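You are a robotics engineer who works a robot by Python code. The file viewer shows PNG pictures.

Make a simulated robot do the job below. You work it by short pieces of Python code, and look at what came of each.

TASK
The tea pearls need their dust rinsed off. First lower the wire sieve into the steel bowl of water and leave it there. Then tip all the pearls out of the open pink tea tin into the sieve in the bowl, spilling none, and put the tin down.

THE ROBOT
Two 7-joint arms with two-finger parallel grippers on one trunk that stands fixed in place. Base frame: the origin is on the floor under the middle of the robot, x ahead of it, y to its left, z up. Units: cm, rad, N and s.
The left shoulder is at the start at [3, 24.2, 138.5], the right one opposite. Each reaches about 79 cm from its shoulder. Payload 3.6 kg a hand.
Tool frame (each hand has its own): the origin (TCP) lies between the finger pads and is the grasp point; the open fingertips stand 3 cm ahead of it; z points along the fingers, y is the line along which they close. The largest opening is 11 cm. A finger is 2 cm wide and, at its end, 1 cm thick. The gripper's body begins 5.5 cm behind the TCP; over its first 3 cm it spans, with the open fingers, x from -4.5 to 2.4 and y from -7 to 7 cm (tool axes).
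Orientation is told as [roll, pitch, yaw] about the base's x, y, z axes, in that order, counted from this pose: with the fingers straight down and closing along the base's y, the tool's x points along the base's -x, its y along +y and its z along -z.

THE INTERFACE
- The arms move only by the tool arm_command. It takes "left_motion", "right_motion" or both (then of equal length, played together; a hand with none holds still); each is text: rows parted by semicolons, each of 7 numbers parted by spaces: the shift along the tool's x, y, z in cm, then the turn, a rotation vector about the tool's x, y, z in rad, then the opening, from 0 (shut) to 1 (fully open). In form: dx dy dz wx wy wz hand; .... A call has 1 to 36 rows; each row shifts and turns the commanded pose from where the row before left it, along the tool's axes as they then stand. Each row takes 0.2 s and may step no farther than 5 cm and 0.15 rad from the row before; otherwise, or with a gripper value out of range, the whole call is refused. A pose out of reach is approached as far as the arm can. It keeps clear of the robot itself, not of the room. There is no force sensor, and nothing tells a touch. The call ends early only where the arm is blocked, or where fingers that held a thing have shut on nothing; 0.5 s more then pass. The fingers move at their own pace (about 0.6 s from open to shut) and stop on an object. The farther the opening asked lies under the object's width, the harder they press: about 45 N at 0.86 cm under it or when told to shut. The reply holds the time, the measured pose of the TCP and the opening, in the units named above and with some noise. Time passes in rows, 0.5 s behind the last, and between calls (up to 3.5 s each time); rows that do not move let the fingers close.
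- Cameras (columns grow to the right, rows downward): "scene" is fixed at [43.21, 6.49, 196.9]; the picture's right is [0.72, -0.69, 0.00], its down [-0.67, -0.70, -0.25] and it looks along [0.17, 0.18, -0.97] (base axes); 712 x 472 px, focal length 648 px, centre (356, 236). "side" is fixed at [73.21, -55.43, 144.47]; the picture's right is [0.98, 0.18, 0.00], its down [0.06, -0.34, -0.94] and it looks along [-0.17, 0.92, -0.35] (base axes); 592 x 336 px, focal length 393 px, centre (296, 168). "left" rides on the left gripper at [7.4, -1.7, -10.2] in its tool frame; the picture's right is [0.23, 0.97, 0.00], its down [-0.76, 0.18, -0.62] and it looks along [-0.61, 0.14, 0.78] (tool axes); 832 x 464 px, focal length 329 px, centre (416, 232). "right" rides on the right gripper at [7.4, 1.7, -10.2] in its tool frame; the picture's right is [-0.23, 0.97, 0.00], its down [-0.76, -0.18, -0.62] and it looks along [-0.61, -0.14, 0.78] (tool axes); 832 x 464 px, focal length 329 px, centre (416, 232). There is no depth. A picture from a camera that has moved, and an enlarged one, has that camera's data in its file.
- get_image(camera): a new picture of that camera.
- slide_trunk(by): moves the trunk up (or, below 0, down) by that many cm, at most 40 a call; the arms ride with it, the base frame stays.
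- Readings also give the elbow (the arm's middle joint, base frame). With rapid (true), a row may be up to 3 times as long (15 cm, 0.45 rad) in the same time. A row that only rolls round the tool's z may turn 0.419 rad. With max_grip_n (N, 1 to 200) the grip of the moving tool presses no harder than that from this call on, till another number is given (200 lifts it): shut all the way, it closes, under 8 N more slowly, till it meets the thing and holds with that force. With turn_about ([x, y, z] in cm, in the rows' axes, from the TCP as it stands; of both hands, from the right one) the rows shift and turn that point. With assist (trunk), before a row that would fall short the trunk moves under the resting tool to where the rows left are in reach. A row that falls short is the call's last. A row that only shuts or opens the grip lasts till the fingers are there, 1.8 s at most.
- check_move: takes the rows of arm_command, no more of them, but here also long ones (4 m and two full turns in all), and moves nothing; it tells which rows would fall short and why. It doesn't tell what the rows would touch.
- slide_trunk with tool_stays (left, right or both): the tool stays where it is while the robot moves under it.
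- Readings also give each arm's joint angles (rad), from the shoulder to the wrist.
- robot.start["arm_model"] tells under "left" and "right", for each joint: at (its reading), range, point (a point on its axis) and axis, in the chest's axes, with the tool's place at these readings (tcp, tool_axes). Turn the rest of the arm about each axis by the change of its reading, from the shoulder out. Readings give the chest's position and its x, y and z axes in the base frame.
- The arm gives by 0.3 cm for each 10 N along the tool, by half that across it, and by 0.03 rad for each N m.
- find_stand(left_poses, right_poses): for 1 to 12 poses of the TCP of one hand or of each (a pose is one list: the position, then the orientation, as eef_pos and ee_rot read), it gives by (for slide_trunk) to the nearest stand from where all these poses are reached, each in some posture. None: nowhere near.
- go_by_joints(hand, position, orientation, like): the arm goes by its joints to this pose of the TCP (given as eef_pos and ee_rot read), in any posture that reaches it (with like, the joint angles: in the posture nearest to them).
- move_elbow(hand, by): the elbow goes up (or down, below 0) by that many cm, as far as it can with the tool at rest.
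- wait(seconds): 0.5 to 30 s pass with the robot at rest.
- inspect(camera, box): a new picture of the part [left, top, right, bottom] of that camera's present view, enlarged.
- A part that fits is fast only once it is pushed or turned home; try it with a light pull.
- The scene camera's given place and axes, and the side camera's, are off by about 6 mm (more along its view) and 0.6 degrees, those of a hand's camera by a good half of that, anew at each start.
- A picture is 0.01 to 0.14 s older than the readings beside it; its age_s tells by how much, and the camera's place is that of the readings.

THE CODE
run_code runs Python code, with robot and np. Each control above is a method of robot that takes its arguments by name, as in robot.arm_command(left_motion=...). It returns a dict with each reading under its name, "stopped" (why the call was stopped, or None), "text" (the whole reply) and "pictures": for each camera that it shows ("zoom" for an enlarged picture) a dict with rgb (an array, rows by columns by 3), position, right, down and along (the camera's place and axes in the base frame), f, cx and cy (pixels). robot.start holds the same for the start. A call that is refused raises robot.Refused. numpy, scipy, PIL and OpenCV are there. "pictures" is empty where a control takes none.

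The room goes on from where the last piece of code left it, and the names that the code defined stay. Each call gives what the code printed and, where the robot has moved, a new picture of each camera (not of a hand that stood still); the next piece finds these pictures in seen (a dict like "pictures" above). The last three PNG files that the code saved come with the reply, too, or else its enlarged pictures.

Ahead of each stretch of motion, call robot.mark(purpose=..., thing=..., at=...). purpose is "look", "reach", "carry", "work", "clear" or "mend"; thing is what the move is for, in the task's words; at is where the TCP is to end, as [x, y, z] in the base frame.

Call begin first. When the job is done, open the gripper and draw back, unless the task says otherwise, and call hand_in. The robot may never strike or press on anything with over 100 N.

Request:
begin()

```text
The code runs in /workdir/runs/start0.
time_s: 0.0
left_eef_pos: [39.01, 40.91, 141.65]
left_ee_rot: [0.001, 0.002, 0.002]
left_opening: 11.0
left_joint angles: [-0.276, 2.201, 0.522, 1.637, 2.861, -2.037, 1.038]
left_elbow: [11.09, 48.47, 156.59]
right_eef_pos: [43.74, -3.75, 136.27]
right_ee_rot: [-0.001, -0.001, 0.004]
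right_opening: 10.99
right_joint angles: [2.105, 0.26, -1.73, 1.471, -1.723, 1.955, -2.601]
right_elbow: [30.06, -29.49, 152.99]
trunk travel left (down, up): [-49.9, 26.4]
chest position: [1.11, -0.05, 138.63]
chest axes: [[0.9996, 0.0004, -0.0284], [-0.0004, 1.0, -0.0002], [0.0284, 0.0002, 0.9996]]
at 0 s; pictures: scene, right, left, side
```

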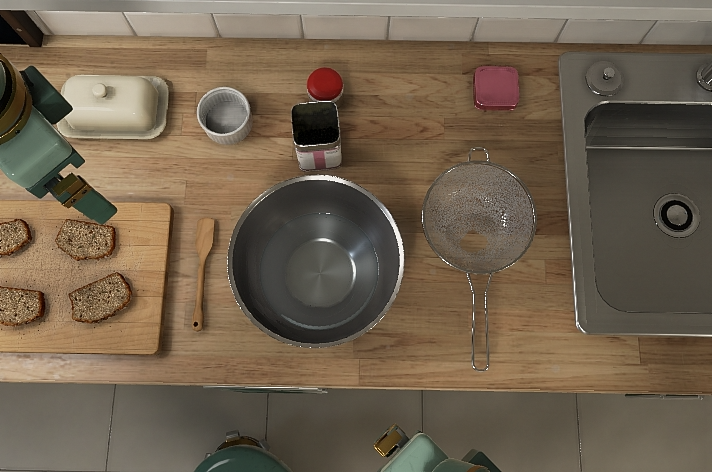

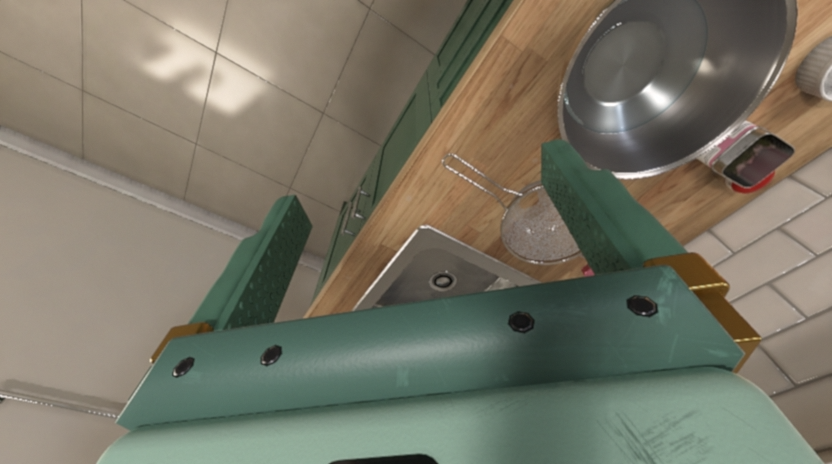

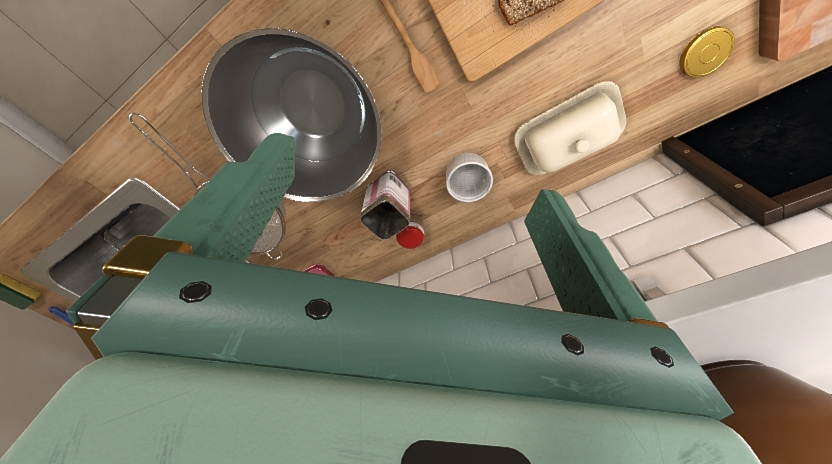

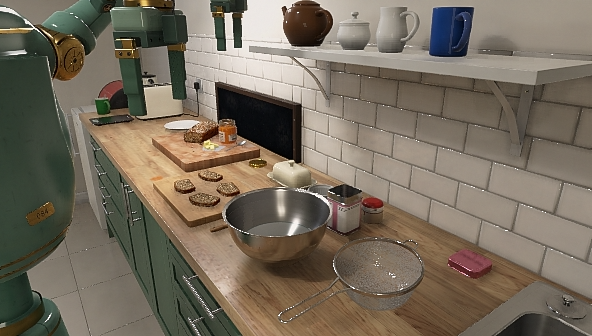

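```python
from PIL import Image
import json
print(robot.start.keys())
print(robot.start['arm_model'])
for k,p in robot.start['pictures'].items():
    print(k,{a:(b if a!='rgb' else b.shape) for a,b in p.items()})
Z={}
def zoom(cam,box,name):
    r=robot.inspect(camera=cam,box=box)
    p=r['pictures']['zoom']; Z[name]=p
    Image.fromarray(p['rgb']).save(name+'.png')
    print(name,{a:(b if a!='rgb' else b.shape) for a,b in p.items()})
    return p
zoom('scene',[400,135,560,385],'sc_sieve')
zoom('scene',[270,55,380,185],'sc_tin')
zoom('side',[260,220,440,330],'si_sieve')
```

```text
dict_keys(['stopped', 'text', 'time_s', 'left_eef_pos', 'left_ee_rot', 'left_opening', 'left_joint angles', 'left_elbow', 'right_eef_pos', 'right_ee_rot', 'right_opening', 'right_joint angles', 'right_elbow', 'trunk travel left (down, up)', 'chest position', 'chest axes', 'pictures', 'arm_model'])
{'left': {'at': [-0.27506, 2.20086, 0.52098, 1.63747, 2.8599, -2.03645, 1.03795], 'range': [[-1.15192, 2.96706], [-0.40143, 2.56563], [-2.56563, 2.56563], [0.03491, 2.51327], [-2.86234, 2.86234], [-2.86234, 2.86234], [-3.00197, 3.00197]], 'point': [[1.94, 17.35, 0.03], [1.94, 24.15, 0.03], [3.44, 31.71, 5.34], [9.68, 48.5, 18.17], [18.91, 47.6, 20.9], [37.15, 40.82, 23.12], [37.31, 40.82, 17.63]], 'axis': [[0.0, -1.0, -0.0002], [0.9625, 0.0, -0.2712], [-0.1598, -0.8079, -0.5672], [0.289, 0.5111, -0.8095], [-0.9312, 0.3464, -0.1137], [-0.7596, -0.4412, 0.4778], [-0.0294, -0.0005, 0.9996]], 'slides': [False, False, False, False, False, False, False], 'tcp': [37.71, 40.83, 4.13], 'tool_axes': [[-0.9996, -0.0014, -0.0294], [-0.0014, 1.0, 0.0005], [0.0294, 0.0005, -0.9996]]}, 'right': {'at': [2.10452, 0.26023, -1.72962, 1.47149, -1.72194, 1.95494, -2.60089], 'range': [[-1.15192, 2.96706], [-0.40143, 2.56563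], [-2.56563, 2.56563], [0.03491, 2.51327], [-2.86234, 2.86234], [-2.86234, 2.86234], [-3.00197, 3.00197]], 'point': [[1.94, -17.39, 0.02], [1.94, -24.19, 0.02], [9.73, -26.6, 4.63], [28.77, -29.44, 15.35], [34.6, -21.95, 17.17], [42.04, -3.85, 17.99], [42.2, -3.85, 12.49]], 'axis': [[0.0, -1.0, -0.0002], [0.5091, 0.0001, -0.8607], [0.8317, -0.2573, 0.4919], [-0.4677, 0.1527, 0.8706], [0.3801, 0.924, 0.0421], [-0.4321, 0.7424, -0.512], [0.028, 0.0006, -0.9996]], 'slides': [False, False, False, False, False, False, False], 'tcp': [42.57, -3.84, -1.0], 'tool_axes': [[-0.9996, -0.0008, -0.028], [-0.0008, 1.0, 0.0006], [0.028, 0.0006, -0.9996]]}}
scene {'position': array([ 43.21,   6.49, 196.9 ]), 'right': array([ 0.7231, -0.6908,  0.    ]), 'down': array([-0.6684, -0.6997, -0.2522]), 'along': array([ 0.1742,  0.1823, -0.9677]), 'f': 648.4, 'cx': 356.0, 'cy': 236.0, 'age_s': 0.075, 'rgb': (472, 712, 3)}
right {'position': array([ 36.29,  -2.02, 146.58]), 'right': array([2.263e-01, 9.740e-01, 2.000e-04]), 'down': array([ 0.7624, -0.1773,  0.6224]), 'along': array([ 0.6063, -0.1407, -0.7828]), 'f': 329.1, 'cx': 416.0, 'cy': 232.0, 'age_s': 0.032, 'rgb': (464, 832, 3)}
left {'position': array([ 31.53,  39.14, 151.85]), 'right': array([-2.280e-01,  9.736e-01,  4.000e-04]), 'down': array([0.7614, 0.1781, 0.6234]), 'along': array([ 0.6069,  0.1424, -0.782 ]), 'f': 329.1, 'cx': 416.0, 'cy': 232.0, 'age_s': 0.018, 'rgb': (464, 832, 3)}
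side {'position': array([ 73.21, -55.43, 144.47]), 'right': array([0.9843, 0.1767, 0.    ]), 'down': array([ 0.0613, -0.3415, -0.9379]), 'along': array([-0.1658,  0.9231, -0.347 ]), 'f': 392.8, 'cx': 296.0, 'cy': 168.0, 'age_s': 0.067, 'rgb': (336, 592, 3)}
sc_sieve {'position': array([ 43.21,   6.49, 196.9 ]), 'right': array([ 0.7231, -0.6908,  0.    ]), 'down': array([-0.6684, -0.6997, -0.2522]), 'along': array([ 0.1742,  0.1823, -0.9677]), 'f': 1224.2, 'cx': 121.9, 'cy': 190.7, 'age_s': 0.075, 'rgb': (472, 712, 3)}
sc_tin {'position': array([ 43.21,   6.49, 196.9 ]), 'right': array([ 0.7231, -0.6908,  0.    ]), 'down': array([-0.6684, -0.6997, -0.2522]), 'along': array([ 0.1742,  0.1823, -0.9677]), 'f': 2354.2, 'cx': 468.6, 'cy': 657.2, 'age_s': 0.075, 'rgb': (472, 712, 3)}
si_sieve {'position': array([ 73.21, -55.43, 144.47]), 'right': array([0.9843, 0.1767, 0.    ]), 'down': array([ 0.0613, -0.3415, -0.9379]), 'along': array([-0.1658,  0.9231, -0.347 ]), 'f': 1199.7, 'cx': 131.1, 'cy': -158.8, 'age_s': 0.067, 'rgb': (336, 592, 3)}
at 0 s; pictures: sc_sieve.png, sc_tin.png, si_sieve.png
```

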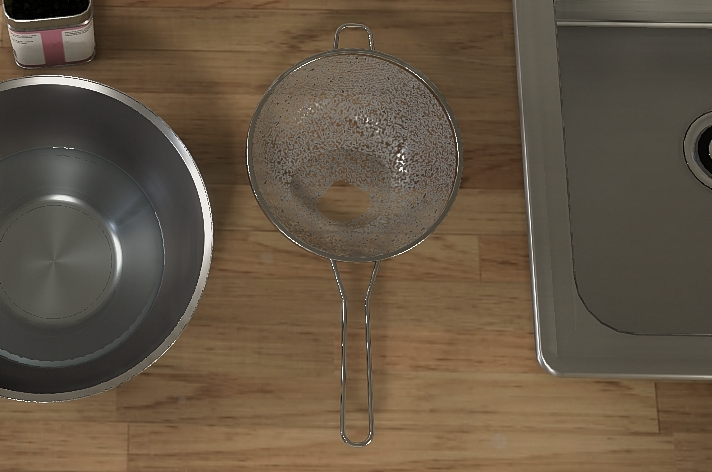

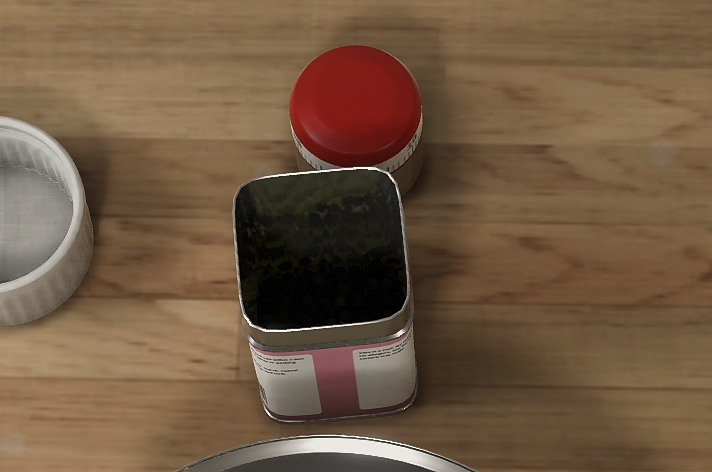

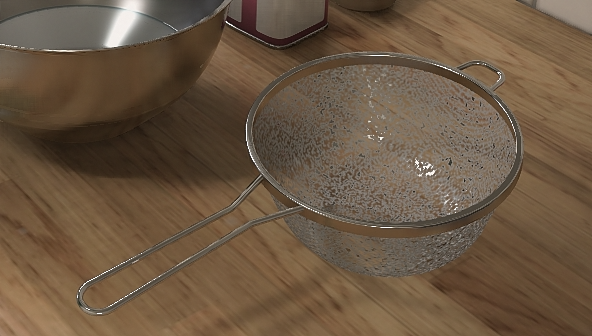

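```python
zoom('side',[205,175,345,275],'si_bowl')
zoom('side',[305,170,405,245],'si_tin')
zoom('scene',[215,165,415,360],'sc_bowl')
```

```text
si_bowl {'position': array([ 73.21, -55.43, 144.47]), 'right': array([0.9843, 0.1767, 0.    ]), 'down': array([ 0.0613, -0.3415, -0.9379]), 'along': array([-0.1658,  0.9231, -0.347 ]), 'f': 1319.7, 'cx': 366.6, 'cy': -23.5, 'age_s': 0.067, 'rgb': (336, 592, 3)}
si_tin {'position': array([ 73.21, -55.43, 144.47]), 'right': array([0.9843, 0.1767, 0.    ]), 'down': array([ 0.0613, -0.3415, -0.9379]), 'along': array([-0.1658,  0.9231, -0.347 ]), 'f': 1759.6, 'cx': 31.7, 'cy': -9.0, 'age_s': 0.067, 'rgb': (336, 592, 3)}
sc_bowl {'position': array([ 43.21,   6.49, 196.9 ]), 'right': array([ 0.7231, -0.6908,  0.    ]), 'down': array([-0.6684, -0.6997, -0.2522]), 'along': array([ 0.1742,  0.1823, -0.9677]), 'f': 1569.5, 'cx': 455.2, 'cy': 171.9, 'age_s': 0.075, 'rgb': (472, 712, 3)}
at 0 s; pictures: si_bowl.png, si_tin.png, sc_bowl.png
```

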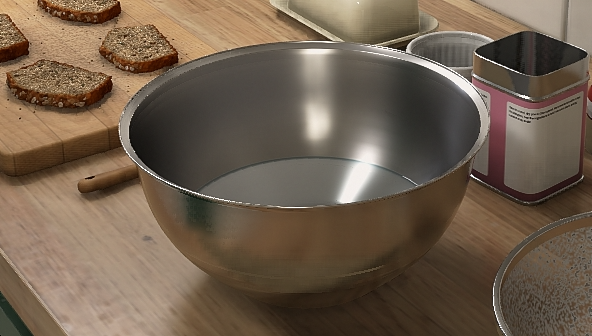

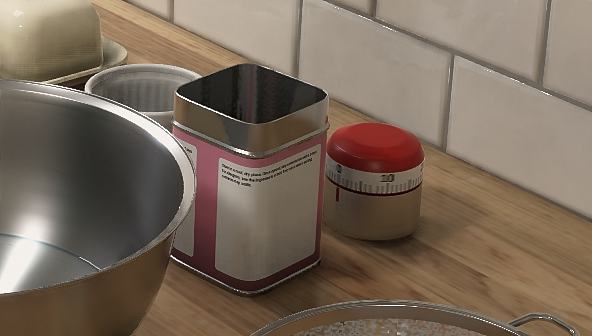

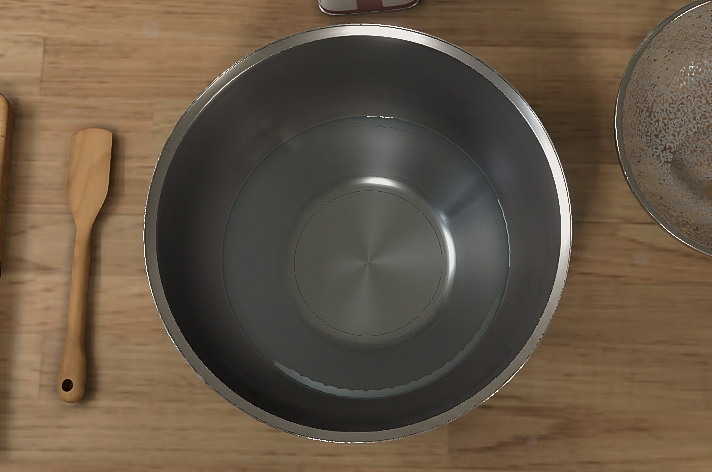

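```python
zoom('left',[340,155,450,260],'l_tin')
zoom('right',[680,105,810,205],'r_tin')
zoom('right',[430,135,600,275],'r_sieve')
```

```text
l_tin {'position': array([ 31.53,  39.14, 151.85]), 'right': array([-2.280e-01,  9.736e-01,  4.000e-04]), 'down': array([0.7614, 0.1781, 0.6234]), 'along': array([ 0.6069,  0.1424, -0.782 ]), 'f': 1454.2, 'cx': 508.8, 'cy': 340.3, 'age_s': 0.018, 'rgb': (464, 832, 3)}
r_tin {'position': array([ 36.29,  -2.02, 146.58]), 'right': array([2.263e-01, 9.740e-01, 2.000e-04]), 'down': array([ 0.7624, -0.1773,  0.6224]), 'along': array([ 0.6063, -0.1407, -0.7828]), 'f': 1526.9, 'cx': -1098.2, 'cy': 589.3, 'age_s': 0.032, 'rgb': (464, 832, 3)}
r_sieve {'position': array([ 36.29,  -2.02, 146.58]), 'right': array([2.263e-01, 9.740e-01, 2.000e-04]), 'down': array([ 0.7624, -0.1773,  0.6224]), 'along': array([ 0.6063, -0.1407, -0.7828]), 'f': 1090.7, 'cx': 87.9, 'cy': 321.5, 'age_s': 0.032, 'rgb': (464, 832, 3)}
at 0 s; pictures: l_tin.png, r_tin.png, r_sieve.png
```

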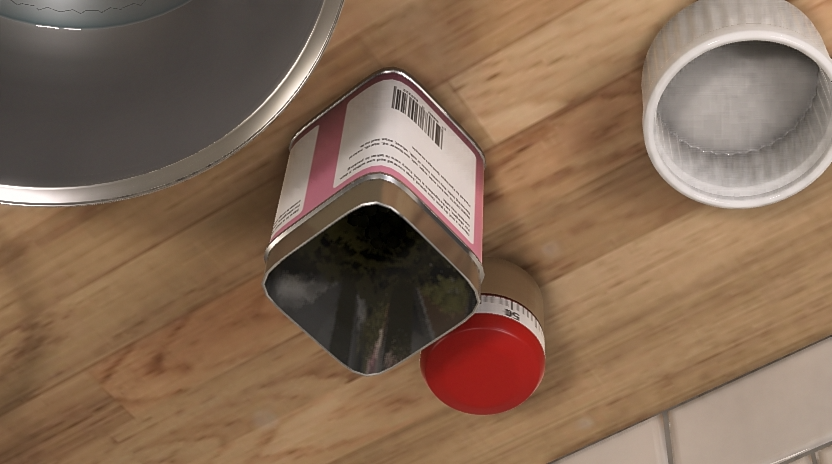

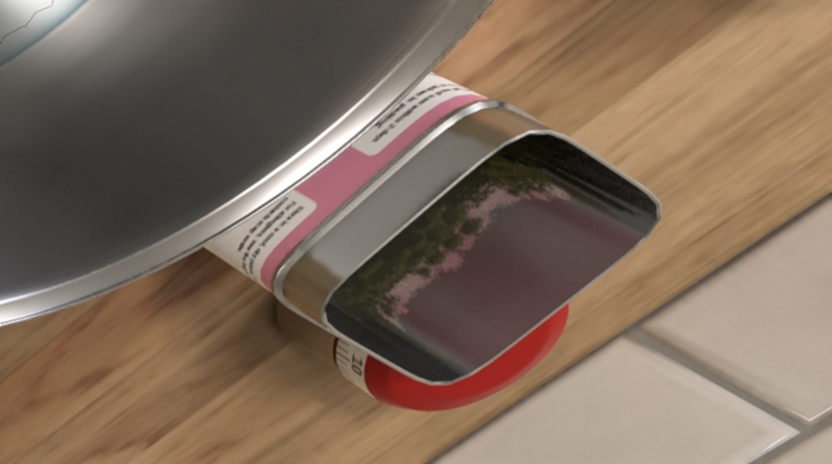

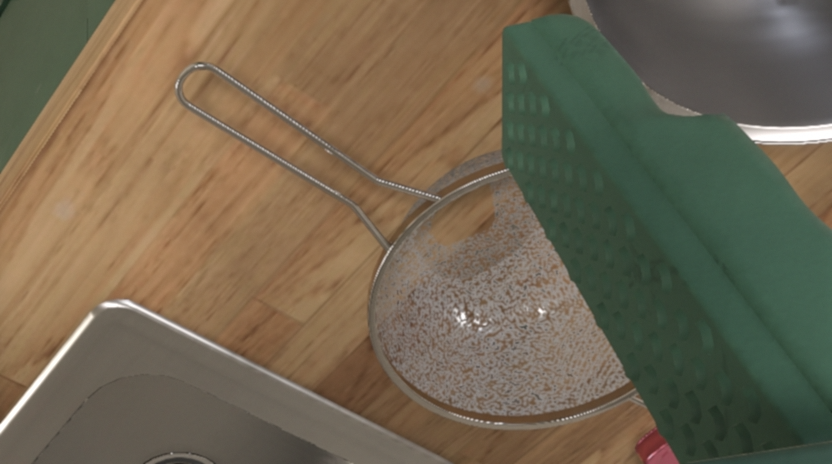

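```python
P0=robot.start['pictures']
for k in P0: Z[k+'0']=P0[k]
def ray(p,u,v):
    if isinstance(p,str): p=Z[p]
    d=np.array(p['along'])+np.array(p['right'])*(u-p['cx'])/p['f']+np.array(p['down'])*(v-p['cy'])/p['f']
    return np.array(p['position'],float),d/np.linalg.norm(d)
def tri(*obs):
    A=np.zeros((3,3));b=np.zeros(3);R=[]
    for o in obs:
        c,d=ray(*o);M=np.eye(3)-np.outer(d,d);A+=M;b+=M@c;R.append((c,M))
    x=np.linalg.solve(A,b)
    return x.round(2),[round(float(np.linalg.norm(M@(x-c))),2) for c,M in R]
def onz(p,u,v,z):
    c,d=ray(p,u,v);return c+d*(z-c[2])/d[2]
def proj(p,X):
    if isinstance(p,str): p=Z[p]
    X=np.atleast_2d(X)-np.array(p['position']);z=X@np.array(p['along'])
    return np.c_[p['cx']+p['f']*(X@np.array(p['right']))/z,p['cy']+p['f']*(X@np.array(p['down']))/z]
print('handle end',tri(('sc_sieve',357,445),('si_sieve',83,304),('r_sieve',184,72),('left0',130,115)))
print('handle root L',tri(('sc_sieve',332,260),('si_sieve',262,177),('r_sieve',440,200)))
print('handle root R',tri(('sc_sieve',378,262),('si_sieve',302,209),('r_sieve',389,248)))
print('handle kink L',tri(('sc_sieve',344,299),('si_sieve',234,207),('r_sieve',377,181)))
print('handle kink R',tri(('sc_sieve',367,300),('si_sieve',252,223),('r_sieve',357,207)))
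print('ear',tri(('sc_sieve',353,25),('si_sieve',492,66),('left0',275,259)))
print('timer top',tri(('sc_tin',355,95),('si_tin',374,139),('l_tin',484,368)))
print('spatula hole',tri(('sc_bowl',67,385),('si_bowl',90,178)))
print('tin corner FR top',tri(('sc_tin',404,314),('si_tin',257,124),('l_tin',267,284),('r_tin',328,313)))
print('tin corner FL top',tri(('sc_tin',251,326),('si_tin',176,92),('l_tin',377,204),('r_tin',535,131)))
print('tin corner BL top',tri(('sc_tin',240,184),('si_tin',247,63),('l_tin',479,303),('r_tin',660,210)))
print('tin corner BR top',tri(('sc_tin',391,173),('si_tin',327,95),('l_tin',368,374),('r_tin',445,384)))
print('tin corner FR bot',tri(('sc_tin',412,405),('si_tin',249,294),('l_tin',291,143)))
print('tin corner FL bot',tri(('sc_tin',271,419),('l_tin',392,69)))
print('board corner',tri(('scene0',170,205),('left0',469,81)))
print('sink corner',tri(('scene0',580,332),('left0',135,179),('right0',423,226)))
```

```text
handle end (array([60.68, -2.82, 96.82]), [0.38, 0.34, 0.08, 0.13])
handle root L (array([69.84,  8.94, 98.14]), [0.42, 0.24, 0.2])
handle root R (array([72.45,  6.21, 98.06]), [0.39, 0.27, 0.14])
handle kink L (array([68.29,  5.98, 97.78]), [0.41, 0.31, 0.13])
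handle kink R (array([69.56,  4.71, 97.82]), [0.4, 0.25, 0.17])
ear (array([ 84.9 ,  21.26, 100.7 ]), [0.48, 0.26, 0.33])
timer top (array([76.42, 48.59, 96.69]), [0.26, 0.26, 0.2])
spatula hole (array([33.75, 33.8 , 91.87]), [0.59, 0.59])
tin corner FR top (array([ 69.4 ,  37.42, 102.31]), [0.59, 0.26, 0.11, 0.4])
tin corner FL top (array([ 64.28,  41.43, 102.27]), [0.62, 0.34, 0.1, 0.28])
tin corner BL top (array([ 68.26,  46.59, 102.21]), [0.47, 0.25, 0.14, 0.14])
tin corner BR top (array([ 73.4 ,  42.48, 102.21]), [0.43, 0.12, 0.06, 0.37])
tin corner FR bot (array([69.28, 37.3 , 91.11]), [0.37, 0.42, 0.1])
tin corner FL bot (array([63.38, 41.09, 92.43]), [0.13, 0.13])
board corner (array([43.15, 50.59, 95.27]), [0.1, 0.1])
sink corner (array([ 77.63, -10.09,  91.51]), [0.38, 0.35, 0.06])
at 0 s; pictures: none, as the robot has not moved
```

```python
zoom('left',[185,15,400,215],'l_bowl')
zoom('right',[540,0,815,190],'r_bowl')
zoom('left',[110,100,310,275],'l_sieve')
```

```text
l_bowl {'position': array([ 31.53,  39.14, 151.85]), 'right': array([-2.280e-01,  9.736e-01,  4.000e-04]), 'down': array([0.7614, 0.1781, 0.6234]), 'along': array([ 0.6069,  0.1424, -0.782 ]), 'f': 763.5, 'cx': 702.5, 'cy': 503.4, 'age_s': 0.018, 'rgb': (464, 832, 3)}
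r_bowl {'position': array([ 36.29,  -2.02, 146.58]), 'right': array([2.263e-01, 9.740e-01, 2.000e-04]), 'down': array([ 0.7624, -0.1773,  0.6224]), 'along': array([ 0.6063, -0.1407, -0.7828]), 'f': 803.6, 'cx': -183.9, 'cy': 566.6, 'age_s': 0.032, 'rgb': (464, 832, 3)}
l_sieve {'position': array([ 31.53,  39.14, 151.85]), 'right': array([-2.280e-01,  9.736e-01,  4.000e-04]), 'down': array([0.7614, 0.1781, 0.6234]), 'along': array([ 0.6069,  0.1424, -0.782 ]), 'f': 872.5, 'cx': 962.2, 'cy': 350.0, 'age_s': 0.018, 'rgb': (464, 832, 3)}
at 0 s; pictures: l_bowl.png, r_bowl.png, l_sieve.png
```

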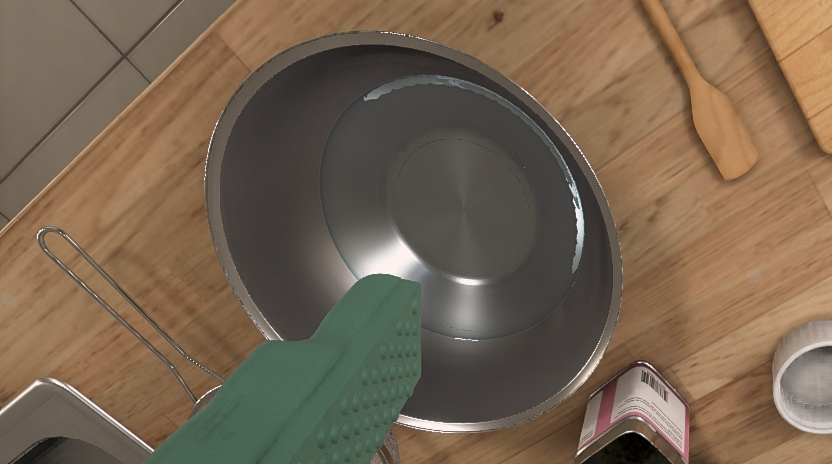

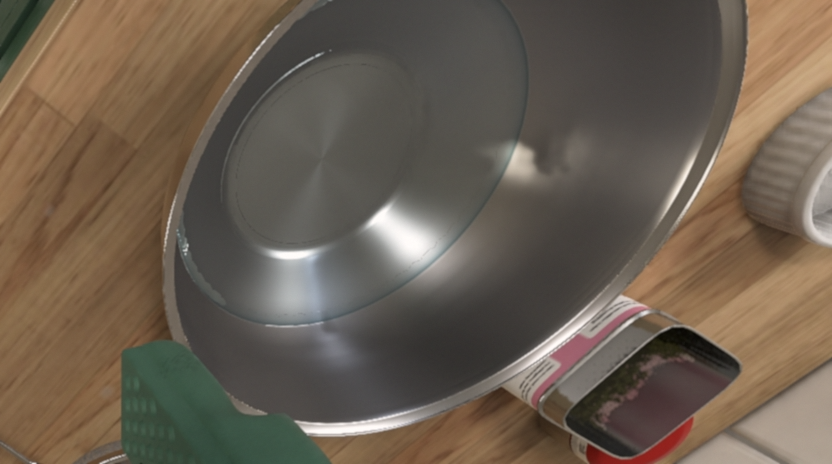

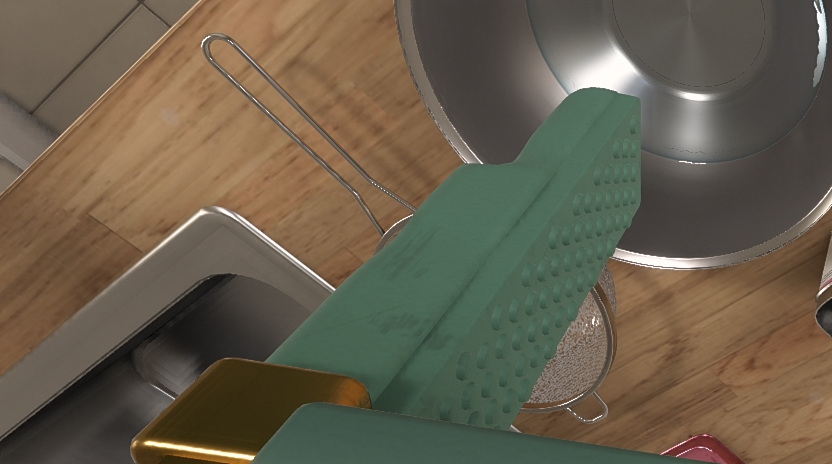

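```python
from scipy.optimize import least_squares
from scipy.spatial.transform import Rotation as Rot
def camof(n):
    if n.startswith('sc'): return 'scene'
    if n.startswith('si'): return 'side'
    return 'left' if n.startswith('l') else 'right'
CAMS=['scene','side','left','right']
pts={
'hend':[('sc_sieve',357,445),('si_sieve',84,305),('r_sieve',184,72),('l_sieve',208,40)],
'rootL':[('sc_sieve',332,260),('si_sieve',262,177),('r_sieve',440,200),('l_sieve',416,211)],
'rootR':[('sc_sieve',378,262),('si_sieve',302,209),('r_sieve',389,248),('l_sieve',384,234)],
'kinkL':[('sc_sieve',344,299),('si_sieve',234,207),('r_sieve',377,181),('l_sieve',370,181)],
'kinkR':[('sc_sieve',367,300),('si_sieve',252,223),('r_sieve',357,207),('l_sieve',355,194)],
'ear':[('sc_sieve',353,25),('si_sieve',492,66),('l_sieve',598,418)],
'timer':[('sc_tin',355,95),('si_tin',374,139),('l_tin',484,368)],
'tFR':[('sc_tin',404,314),('si_tin',257,124),('l_tin',267,284),('r_tin',328,313)],
'tFL':[('sc_tin',251,326),('si_tin',176,92),('l_tin',377,204),('r_tin',535,131)],
'tBL':[('sc_tin',240,184),('si_tin',247,63),('l_tin',479,303),('r_tin',660,210)],
'tBR':[('sc_tin',391,173),('si_tin',327,95),('l_tin',368,374),('r_tin',445,384)],
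'tFRb':[('sc_tin',412,405),('si_tin',249,294),('l_tin',291,143)],
'bowlc':[('sc_bowl',367,262),('l_bowl',464,208),('r_bowl',321,160)],
'sink':[('sc_sieve',544,371),('l_sieve',211,207),('r_sieve',112,301)],
}
circ={
'rim':{'sc_bowl':[(144,245),(572,225),(365,23),(355,443),(200,94),(530,107),(215,394),(515,370)],
       'l_bowl':[(205,180),(622,272),(372,31),(460,433),(250,76),(545,106),(590,375),(243,300)],
       'si_bowl':[(119,128),(490,120),(300,41),(290,208),(160,179),(440,177)],
       'r_bowl':[(163,265),(335,436),(748,20),(225,93),(500,387),(690,208)]},
'rimin':{'sc_bowl':[(157,245),(559,225),(365,36),(355,431)],
       'l_bowl':[(221,180),(612,272),(372,44),(460,422)],
       'si_bowl':[(130,128),(480,120),(300,48)],
       'r_bowl':[(174,265),(335,423),(721,20)]},
'water':{'sc_bowl':[(222,260),(510,255),(370,115),(365,398),(265,155),(470,158)],
       'l_bowl':[(320,180),(585,228),(425,74),(470,340),(345,262)],
       'si_bowl':[(305,157),(200,190),(415,182),(250,164)],
       'r_bowl':[(528,80),(285,325),(440,257),(505,170)]},
'bottom':{'sc_bowl':[(294,263),(441,262),(368,190),(367,336)],
       'l_bowl':[(398,195),(530,215),(455,138),(470,277)],
       'r_bowl':[(235,185),(414,115),(290,244),(355,58)]},
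'srim':{'sc_sieve':[(247,157),(463,157),(355,49),(355,263),(278,80),(432,80),(279,232),(431,233)],
       'si_sieve':[(246,133),(523,148),(375,52),(400,227),(290,201),(480,205),(290,71),(480,84)],
       'r_sieve':[(368,308),(510,429),(400,381),(600,410),(400,236),(470,183)],
       'l_sieve':[(612,340),(540,411),(595,386)]},
}
def corrected(p,c):
    R=Rot.from_rotvec(c[3:]).as_matrix()
    q=dict(p); q['position']=np.array(p['position'])+c[:3]
    for a in('right','down','along'): q[a]=R@np.array(p[a])
    return q
pn=list(pts);cn=list(circ)
x0=[0]*24
for k in pn: x0+=list(tri(*pts[k])[0])
init={'rim':[53.5,26,102.5,13.2],'rimin':[53.5,26,102.5,12.5],'water':[53.5,26,95,10],'bottom':[53.5,26,91.5,5],'srim':[77,14,99,9]}
for k in cn: x0+=init[k]
x0+=[0,0]
def res(x,verbose=False):
    C={c:x[6*i:6*i+6] for i,c in enumerate(CAMS)};r=[]
    for c in CAMS:
        s=1 if c in('scene','side') else .55
        r+=list(C[c][:3]/(0.4*s))+list(C[c][3:]/(0.0065*s))
    cache={}
    def cam(n):
        if n not in cache: cache[n]=corrected(Z[n],C[camof(n)])
        return cache[n]
    o=24
    for k in pn:
        X=x[o:o+3];o+=3;rr=[]
        for n,u,v in pts[k]:
            c,d=ray(cam(n),u,v);e=(X-c)-d*((X-c)@d);r+=list(e/0.1);rr.append(round(np.linalg.norm(e),2))
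        if verbose: print(k,X.round(2),rr)
    for k in cn:
        X=x[o:o+3];R=x[o+3];o+=4
        nrm=np.array([x[-2],x[-1],1.]) if k=='srim' else np.array([0,0,1.]);nrm/=np.linalg.norm(nrm);rr=[]
        for n,L in circ[k].items():
            for u,v in L:
                c,d=ray(cam(n),u,v);Y=c+d*((X-c)@nrm)/(d@nrm)
                e=np.linalg.norm(Y-X)-R; w=(Y-X)/np.linalg.norm(Y-X); t=np.cross(nrm,w); m=np.cross(t,d);m/=np.linalg.norm(m)
                e*=abs(m@w);r.append(e/0.08);rr.append(e)
        if verbose: print(k,X.round(2),round(R,2),nrm.round(3),np.round(np.std(rr),3))
    if verbose: print({c:C[c].round(4) for c in C})
    return np.array(r)
s=least_squares(res,np.array(x0,float));res(s.x,True)
CC={c:s.x[6*i:6*i+6] for i,c in enumerate(CAMS)}
ZC={n:corrected(Z[n],CC[camof(n)]) for n in Z}
```

```text
hend [60.61 -2.7  96.67] [np.float64(0.04), np.float64(0.0), np.float64(0.15), np.float64(0.11)]
rootL [69.71  9.   98.15] [np.float64(0.04), np.float64(0.06), np.float64(0.1), np.float64(0.05)]
rootR [72.35  6.33 97.98] [np.float64(0.05), np.float64(0.02), np.float64(0.06), np.float64(0.04)]
kinkL [68.18  6.06 97.77] [np.float64(0.07), np.float64(0.03), np.float64(0.04), np.float64(0.03)]
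kinkR [69.47  4.82 97.76] [np.float64(0.06), np.float64(0.06), np.float64(0.09), np.float64(0.02)]
ear [ 84.88  21.59 100.35] [np.float64(0.03), np.float64(0.02), np.float64(0.03)]
timer [76.29 48.42 96.83] [np.float64(0.17), np.float64(0.06), np.float64(0.14)]
tFR [ 69.24  37.36 102.41] [np.float64(0.22), np.float64(0.03), np.float64(0.14), np.float64(0.18)]
tFL [ 64.12  41.33 102.38] [np.float64(0.11), np.float64(0.09), np.float64(0.07), np.float64(0.1)]
tBL [ 68.09  46.47 102.32] [np.float64(0.08), np.float64(0.02), np.float64(0.11), np.float64(0.17)]
tBR [ 73.23  42.39 102.3 ] [np.float64(0.03), np.float64(0.11), np.float64(0.1), np.float64(0.13)]
tFRb [69.18 37.2  91.22] [np.float64(0.03), np.float64(0.09), np.float64(0.1)]
bowlc [53.8  25.73 92.38] [np.float64(0.06), np.float64(0.07), np.float64(0.12)]
sink [77.3  -9.9  91.88] [np.float64(0.05), np.float64(0.06), np.float64(0.09)]
rim [ 53.79  25.74 103.58] 12.95 [0. 0. 1.] 0.057
rimin [ 53.81  25.7  103.25] 12.25 [0. 0. 1.] 0.033
water [53.84 25.75 95.06] 9.49 [0. 0. 1.] 0.046
bottom [53.82 25.76 92.47] 5.05 [0. 0. 1.] 0.116
srim [77.13 13.8  99.2 ] 8.91 [-0.07  -0.091  0.993] 0.088
{'scene': array([ 7.764e-01,  9.790e-02, -6.713e-01,  7.000e-04,  3.100e-03,
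       -1.700e-03]), 'side': array([-0.0422, -0.4079,  0.5428, -0.0027,  0.003 ,  0.0024]), 'left': array([-0.0148, -0.1022,  0.0663,  0.0017,  0.0013, -0.0002]), 'right': array([-0.2073,  0.196 , -0.0275, -0.0027, -0.    ,  0.0016])}
at 0 s; pictures: none, as the robot has not moved
```

```python
R0=np.diag([-1.,1,-1])
def R_of(rpy): return Rot.from_euler('xyz',rpy).as_matrix()@R0
def rpy_of(R): return Rot.from_matrix(R@R0.T).as_euler('xyz')
def Rhand(az,pitch,camtop=True,roll=0):
    az=np.radians(az);p=np.radians(pitch)
    z=np.array([np.cos(az)*np.cos(p),np.sin(az)*np.cos(p),-np.sin(p)])
    x=np.array([np.cos(az)*np.sin(p),np.sin(az)*np.sin(p),np.cos(p)])*(1 if camtop else -1)
    return np.c_[x,np.cross(z,x),z]@Rot.from_euler('z',roll,degrees=True).as_matrix()
def pose(p,R): return [float(v) for v in list(p)+list(rpy_of(R))]
import time
t=time.time()
for ct in (True,False):
  for pit in (15,30,45):
    r=robot.find_stand(left_poses=[pose([68.7,41.9,98.5],Rhand(-38.2,pit,ct))]);print(ct,pit,r['text'])
for ct in (True,False):
  for pit in (45,60,75,90):
    r=robot.find_stand(right_poses=[pose([66,2.7,97.5],Rhand(45,pit,ct))]);print('R',ct,pit,r['text'])
print(r,time.time()-t)
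```

```text
True 15 by: -40.0
True 30 by: -40.0
True 45 by: -40.0
False 15 by: -40.0
False 30 by: -40.0
False 45 by: -40.0
R True 45 by: -40.0
R True 60 by: -40.0
R True 75 by: -40.0
R True 90 by: None
R False 45 by: -40.0
R False 60 by: -40.0
R False 75 by: -40.0
R False 90 by: None
{'stopped': None, 'text': 'by: None', 'by': None, 'pictures': {}} 1.8097686767578125
at 0 s; pictures: scene, side
```

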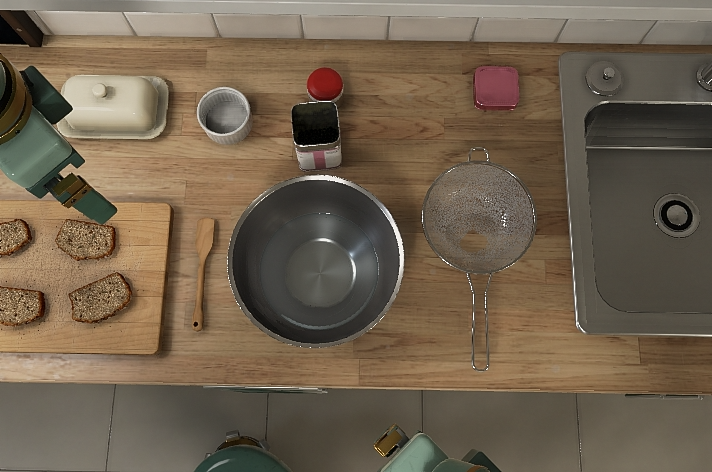

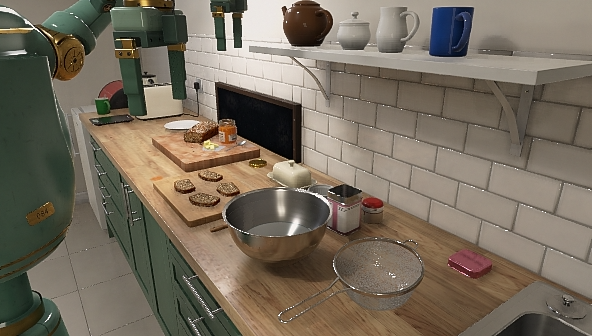

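```python
for z in (138,125,112,100,90):
    out=[]
    for x in (66,70,73,76,78,80,82,84,86,88,91):
        r=robot.find_stand(left_poses=[pose([x,24.2,z],Rhand(0,0,True))]);out.append((x,r['by']))
    print(z,out)
zoom('side',[230,0,592,200],'si_shelf')
zoom('side',[60,0,270,130],'si_hands')
zoom('scene',[0,40,260,240],'sc_left')
```

```text
code8:5: UserWarning: Gimbal lock detected. Setting third angle to zero since it is not possible to uniquely determine all angles.
  r=robot.find_stand(left_poses=[pose([x,24.2,z],Rhand(0,0,True))]);out.append((x,r['by']))
138 [(66, 0.0), (70, 0.0), (73, -10.0), (76, -10.0), (78, -10.0), (80, -10.0), (82, None), (84, None), (86, None), (88, None), (91, None)]
125 [(66, 0.0), (70, -10.0), (73, -20.0), (76, -30.0), (78, -30.0), (80, -30.0), (82, -30.0), (84, -30.0), (86, None), (88, None), (91, None)]
112 [(66, -10.0), (70, -20.0), (73, -20.0), (76, -30.0), (78, -30.0), (80, -40.0), (82, -40.0), (84, -40.0), (86, -40.0), (88, -40.0), (91, None)]
100 [(66, -20.0), (70, -20.0), (73, -30.0), (76, -30.0), (78, -30.0), (80, -40.0), (82, -40.0), (84, -40.0), (86, -40.0), (88, -40.0), (91, -40.0)]
90 [(66, -30.0), (70, -30.0), (73, -30.0), (76, -40.0), (78, -40.0), (80, -40.0), (82, -40.0), (84, -40.0), (86, -40.0), (88, -40.0), (91, -40.0)]
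si_shelf {'position': array([ 73.21, -55.43, 144.47]), 'right': array([0.9843, 0.1767, 0.    ]), 'down': array([ 0.0613, -0.3415, -0.9379]), 'along': array([-0.1658,  0.9231, -0.347 ]), 'f': 642.3, 'cx': 107.9, 'cy': 274.7, 'age_s': 0.067, 'rgb': (336, 592, 3)}
si_hands {'position': array([ 73.21, -55.43, 144.47]), 'right': array([0.9843, 0.1767, 0.    ]), 'down': array([ 0.0613, -0.3415, -0.9379]), 'along': array([-0.1658,  0.9231, -0.347 ]), 'f': 1015.2, 'cx': 634.6, 'cy': 434.2, 'age_s': 0.067, 'rgb': (336, 592, 3)}
sc_left {'position': array([ 43.21,   6.49, 196.9 ]), 'right': array([ 0.7231, -0.6908,  0.    ]), 'down': array([-0.6684, -0.6997, -0.2522]), 'along': array([ 0.1742,  0.1823, -0.9677]), 'f': 1530.2, 'cx': 840.2, 'cy': 462.6, 'age_s': 0.075, 'rgb': (472, 712, 3)}
at 0 s; pictures: scene, side, si_shelf.png, si_hands.png, sc_left.png
```

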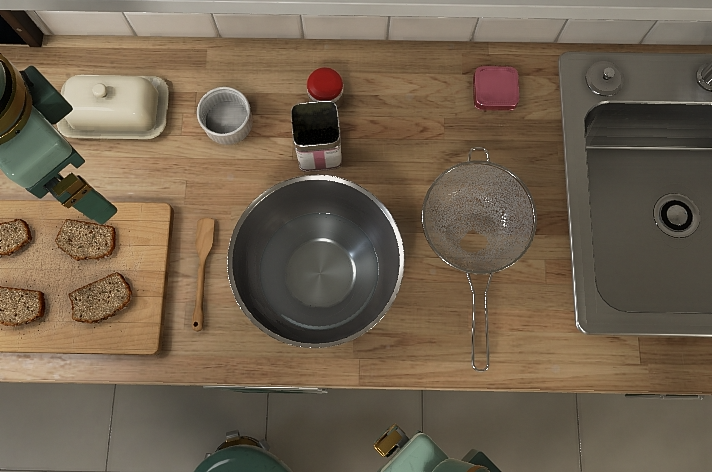

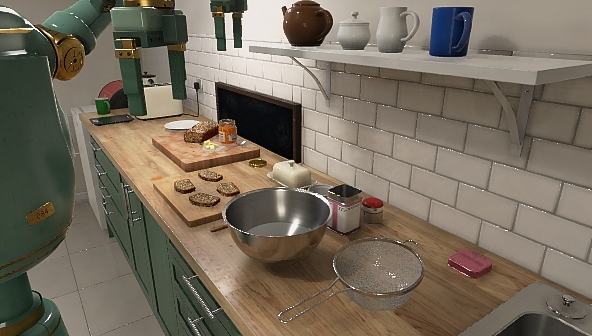

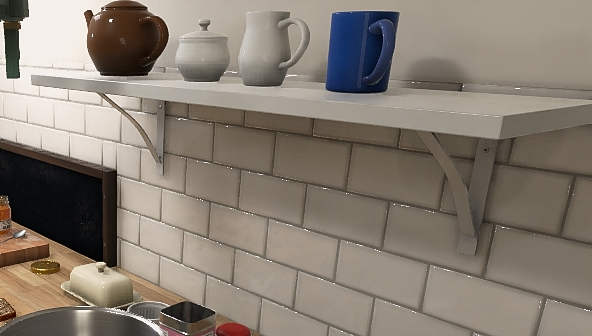

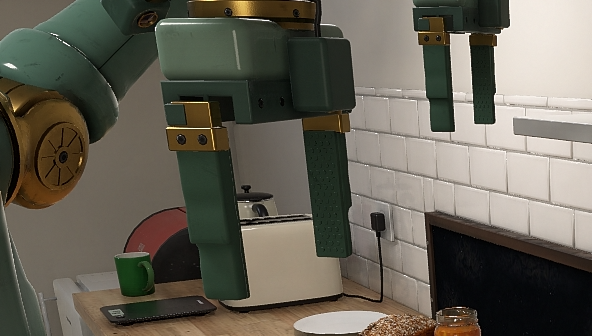

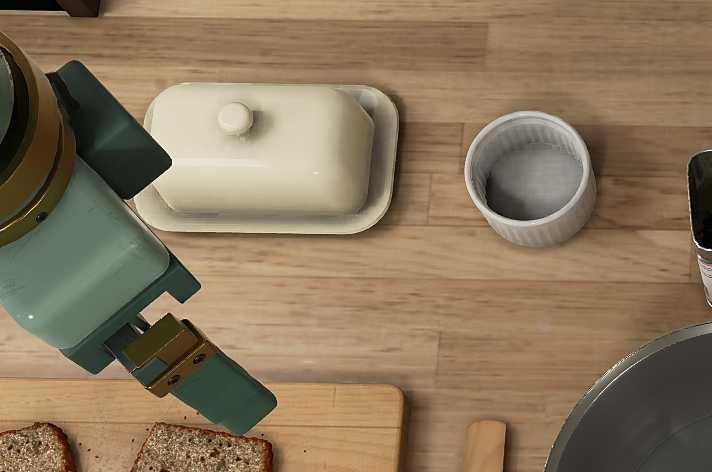

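```python
import warnings;warnings.filterwarnings('ignore')
env=[]
for z in (165,155,146,138,131,124,117,110,103,96,89,82,70,58):
    lo,hi=35,95;by=None
    for i in range(8):
        m=(lo+hi)/2
        R=Rhand(0,10,True);p=np.array([m,24.2,z])+19*R[:,2]
        b=robot.find_stand(left_poses=[pose(p,R)])['by']
        if b is None: hi=m
        else: lo=m;by=b
    env.append((z,lo,by));print(z,round(lo,2),by)
def rowto(p0,Ra,p1,Rb,g):
    return list(Ra.T@(np.array(p1)-p0))+list(Rot.from_matrix(Ra.T@Rb).as_rotvec())+[g]
def txt(rows): return '; '.join(' '.join('%.4f'%v for v in r) for r in rows)
S=robot.start
pl,Rl=np.array(S['left_eef_pos']),R_of(S['left_ee_rot'])
pr,Rr=np.array(S['right_eef_pos']),R_of(S['right_ee_rot'])
print(robot.check_move(left_motion=txt([rowto(pl,Rl,[68.7,41.9,98.5],Rhand(-38.2,30,False),1)])))
print(robot.check_move(right_motion=txt([rowto(pr,Rr,[66,2.7,97.5],Rhand(45,45,False),1)])))
```

```text
165 58.91 20.0
155 59.14 10.0
146 59.61 0.0
138 61.02 -10.0
131 63.36 -30.0
124 66.41 -40.0
117 69.45 -40.0
110 71.33 -40.0
103 72.5 -40.0
96 72.73 -40.0
89 72.03 -40.0
82 70.39 -40.0
70 65.47 -40.0
58 56.56 -40.0
{'stopped': None, 'text': 'left hand would fall short: row 1 (row 1: joint 1, 5 at its end (1 is at the shoulder); short by 18.9 cm and 0.436 rad; the last pose is in reach with the trunk moved by -25.0 cm; with assist the robot looks for a place from which the rows are in reach)', 'left hand would fall short': 'row 1 (row 1: joint 1, 5 at its end (1 is at the shoulder); short by 18.9 cm and 0.436 rad; the last pose is in reach with the trunk moved by -25.0 cm; with assist the robot looks for a place from which the rows are in reach)', 'pictures': {}}
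{'stopped': None, 'text': 'right hand would fall short: row 1 (row 1: joint 7 at its end (1 is at the shoulder); short by 7.2 cm and 0.175 rad; the last pose is in reach with the trunk moved by -15.0 cm; with assist the robot looks for a place from which the rows are in reach)', 'right hand would fall short': 'row 1 (row 1: joint 7 at its end (1 is at the shoulder); short by 7.2 cm and 0.175 rad; the last pose is in reach with the trunk moved by -15.0 cm; with assist the robot looks for a place from which the rows are in reach)', 'pictures': {}}
at 0 s; pictures: scene, side
```

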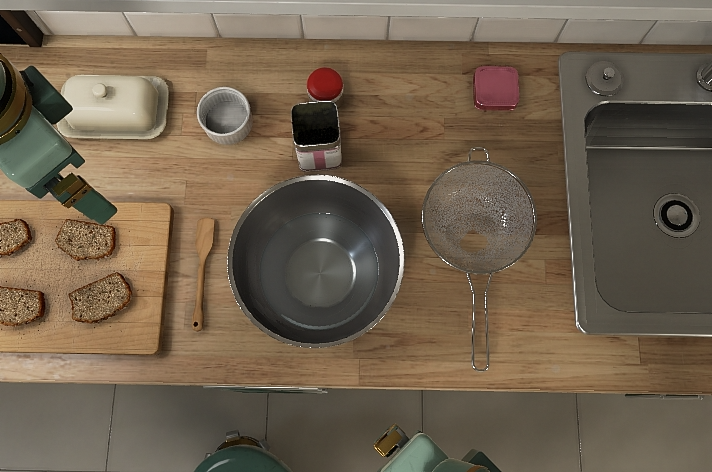

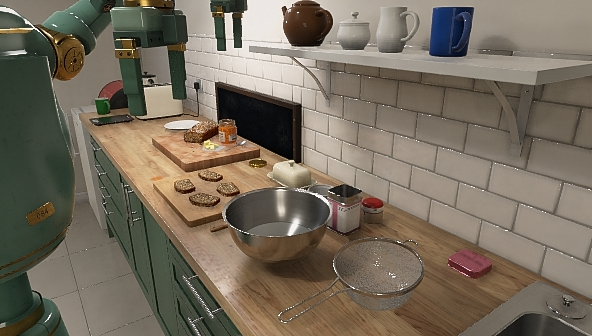

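```python
zoom('left',[430,70,650,215],'l_left')
zoom('side',[255,145,345,205],'si_left')
zoom('side',[322,228,434,320],'si_basket')
ZC={n:corrected(Z[n],CC[camof(n)]) for n in Z}
def tric(*obs): return tri(*[(ZC[n],u,v) for n,u,v in obs])
print('spot near bowl',tric(('sc_left',545,325),('l_sieve',170,115)))
print('spot near handle',tric(('sc_sieve',498,441),('l_sieve',170,115),('r_sieve',65,209)))
for u,v in [(5,381),(360,387),(700,392),(60,37),(360,41),(700,46)]: print('edge',onz(ZC['scene0'],u,v,91.3).round(1))
for u,v in [(0,352),(158,354),(171,204),(0,199)]: print('board',onz(ZC['scene0'],u,v,94).round(1))
print('ramekin',tric(('sc_left',527,169),('si_tin',147,83),('l_tin',741,118)))
# shelf front edge: scene line vs side points
c=ZC['scene0']['position'];n=np.cross(ray(ZC['scene0'],150,1)[1],ray(ZC['scene0'],700,8)[1])
n2=np.cross(ray(ZC['scene0'],60,10)[1],ray(ZC['scene0'],700,20)[1])
for (u,v),nn in [((31,75),n),((502,117),n),((31,85),n2),((500,139),n2)]:
    o,d=ray(ZC['si_shelf'],u,v);print('shelf',(o+d*((c-o)@nn)/(d@nn)).round(1))
```

```text
l_left {'position': array([ 31.53,  39.14, 151.85]), 'right': array([-2.280e-01,  9.736e-01,  4.000e-04]), 'down': array([0.7614, 0.1781, 0.6234]), 'along': array([ 0.6069,  0.1424, -0.782 ]), 'f': 1053.1, 'cx': 19.2, 'cy': 518.4, 'age_s': 0.018, 'rgb': (464, 832, 3)}
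si_left {'position': array([ 73.21, -55.43, 144.47]), 'right': array([0.9843, 0.1767, 0.    ]), 'down': array([ 0.0613, -0.3415, -0.9379]), 'along': array([-0.1658,  0.9231, -0.347 ]), 'f': 2199.5, 'cx': 273.6, 'cy': 128.8, 'age_s': 0.067, 'rgb': (336, 592, 3)}
si_basket {'position': array([ 73.21, -55.43, 144.47]), 'right': array([0.9843, 0.1767, 0.    ]), 'down': array([ 0.0613, -0.3415, -0.9379]), 'along': array([-0.1658,  0.9231, -0.347 ]), 'f': 1434.5, 'cx': -3.5, 'cy': -219.1, 'age_s': 0.067, 'rgb': (336, 592, 3)}
spot near bowl (array([ 45.55,  27.92, 137.44]), [4.6, 4.6])
spot near handle (array([ 70.34, -11.25,  91.12]), [0.07, 0.05, 0.02])
edge [ 6.1 47.7 91.3]
edge [46.   8.2 91.3]
edge [ 84.  -29.3  91.3]
edge [49.6 90.6 91.3]
edge [88.4 52.2 91.3]
edge [131.9   9.   91.3]
board [ 9.1 50.8 94. ]
board [26.7 33.5 94. ]
board [43.8 51.  94. ]
board [24.  71.3 94. ]
ramekin (array([60.57, 56.48, 96.04]), [0.04, 0.17, 0.21])
shelf [ 34.4  72.1 137.7]
shelf [ 97.7   9.2 138. ]
shelf [ 34.2  72.5 135.8]
shelf [ 97.8   8.9 136. ]
at 0 s; pictures: l_left.png, si_left.png, si_basket.png
```

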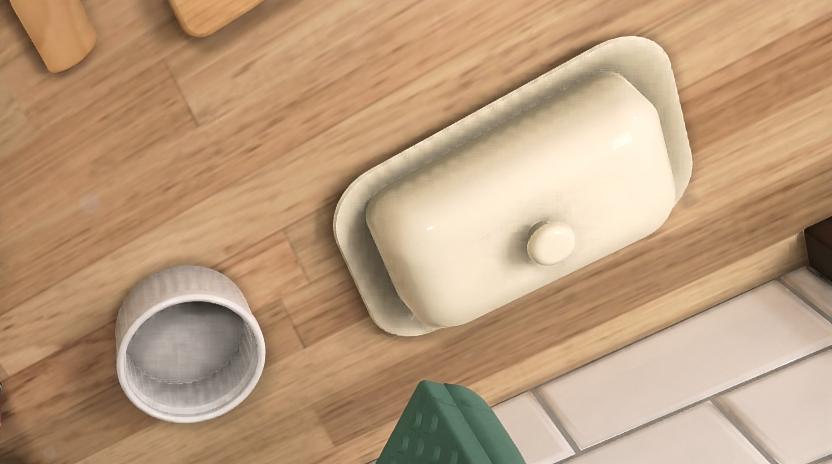

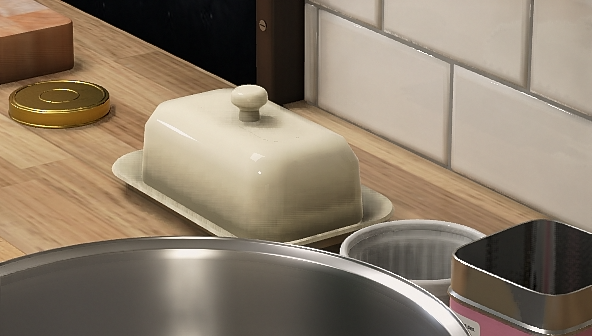

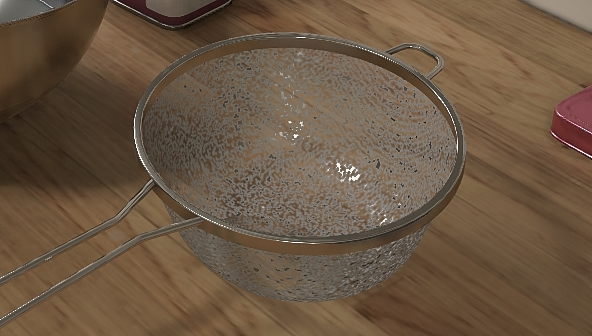

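```python
import cv2
print('spot',tric(('sc_left',545,325),('l_left',91,203)))
print('plank',tric(('sc_left',430,174),('l_left',284,228)))
print('knob',tric(('sc_left',235,118),('l_left',552,243),('si_left',249,96)))
print('board c',tric(('sc_left',402,389),('l_left',192,37)))
SC=np.array([77.13,13.8,99.2]);SN=np.array([-0.07,-0.091,0.993]);SN/=np.linalg.norm(SN)
def ringpts(c,n,r,N=90):
    a=np.cross(n,[1,0,0]);a/=np.linalg.norm(a);b=np.cross(n,a);t=np.linspace(0,2*np.pi,N)
    return c+r*(np.outer(np.cos(t),a)+np.outer(np.sin(t),b))
def overlay(p,curves,name,scale=2):
    im=cv2.resize(np.ascontiguousarray(p['rgb']),None,fx=scale,fy=scale,interpolation=cv2.INTER_CUBIC)
    for c in curves:
        q=proj(p,c)*scale
        if len(q)==1: cv2.circle(im,tuple(int(v) for v in q[0].round()),3,(255,0,0),-1)
        else: cv2.polylines(im,[q.round().astype(np.int32)],False,(0,255,0),1,cv2.LINE_AA)
    Image.fromarray(im).save(name+'.png')
# silhouette -> envelope of (r,h) per ray
def env_rh(p,u,v,c,n,hs):
    o,d=ray(p,u,v);out=[]
    for h in hs:
        X=o+d*((c+h*n-o)@n)/(d@n);out.append(np.linalg.norm(X-c-h*n))
    return np.array(out)
hs=np.arange(0,-9,-1.)
E=np.array([env_rh(ZC['si_basket'],u,v,SC,SN,hs) for u,v in [(168,212),(185,245),(220,279),(260,297),(300,302),(345,297),(390,275),(415,248),(428,228)]])
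print(hs);print(E.round(1));print(E.min(0).round(2))
BC=np.array([53.8,25.73,0]);hs=np.arange(103,90.9,-1.)
E=np.array([env_rh(ZC['si_bowl'],u,v,BC,np.array([0,0,1.]),hs) for u,v in [(138,170),(150,210),(180,253),(225,285),(310,308),(390,280),(435,243),(463,198),(471,172)]])
print(hs);print(E.round(1));print(E.min(0).round(2))
cur=[ringpts(SC+h*SN,SN,r) for h,r in[(0,8.9),(-1.2,8.8),(-7.7,2.1)]]
overlay(ZC['sc_sieve'],cur,'o1',1.5);overlay(ZC['si_basket'],cur,'o2');overlay(ZC['r_sieve'],cur,'o3',1.5)
```

```text
spot (array([54.33, 48.91, 90.77]), [0.04, 0.04])
plank (array([55.01, 62.9 , 89.37]), [1.84, 1.84])
knob (array([48.  , 72.43, 98.53]), [0.05, 0.03, 0.07])
board c (array([43.65, 51.31, 93.13]), [0.01, 0.01])
[ 0. -1. -2. -3. -4. -5. -6. -7. -8.]
[[ 9.7  9.   8.4  7.9  7.5  7.3  7.2  7.3  7.6]
 [11.  10.2  9.3  8.6  7.9  7.3  6.8  6.5  6.3]
 [12.3 11.3 10.4  9.5  8.6  7.7  6.9  6.1  5.4]
 [12.8 11.8 10.9  9.9  8.9  7.9  6.9  6.   5.1]
 [12.9 11.9 10.9  9.9  8.9  7.9  6.9  5.9  4.9]
 [12.6 11.6 10.6  9.6  8.7  7.7  6.8  5.9  5. ]
 [11.6 10.7  9.8  9.   8.1  7.4  6.7  6.1  5.7]
 [10.5  9.7  8.9  8.3  7.7  7.2  6.8  6.7  6.7]
 [ 9.8  9.1  8.5  8.   7.6  7.4  7.3  7.4  7.7]]
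[9.73 9.02 8.39 7.88 7.5  7.19 6.7  5.86 4.86]
[103. 102. 101. 100.  99.  98.  97.  96.  95.  94.  93.  92.  91.]
[[12.8 12.2 11.9 11.9 12.1 12.6 13.4 14.4 15.5 16.7 18.1 19.6 21.1]
 [15.2 14.1 13.1 12.3 11.7 11.3 11.2 11.4 11.8 12.4 13.2 14.2 15.4]
 [18.3 17.  15.6 14.4 13.2 12.1 11.2 10.4  9.8  9.4  9.3  9.5  9.9]
 [20.7 19.3 17.9 16.4 15.  13.7 12.3 11.   9.8  8.7  7.7  6.9  6.4]
 [22.7 21.2 19.8 18.3 16.8 15.4 13.9 12.5 11.   9.6  8.1  6.7  5.2]
 [20.7 19.3 17.8 16.4 15.  13.6 12.3 11.   9.8  8.6  7.6  6.8  6.2]
 [18.1 16.8 15.4 14.2 13.  11.9 11.  10.2  9.6  9.3  9.3  9.5 10. ]
 [15.  13.9 12.9 12.2 11.6 11.3 11.2 11.4 11.9 12.6 13.4 14.5 15.6]
 [13.4 12.6 12.1 11.8 11.7 12.  12.5 13.3 14.2 15.3 16.6 17.9 19.3]]
[12.83 12.24 11.92 11.77 11.6  11.27 10.98 10.21  9.64  8.61  7.59  6.65
  5.2 ]
at 0 s; pictures: o1.png, o2.png, o3.png
```

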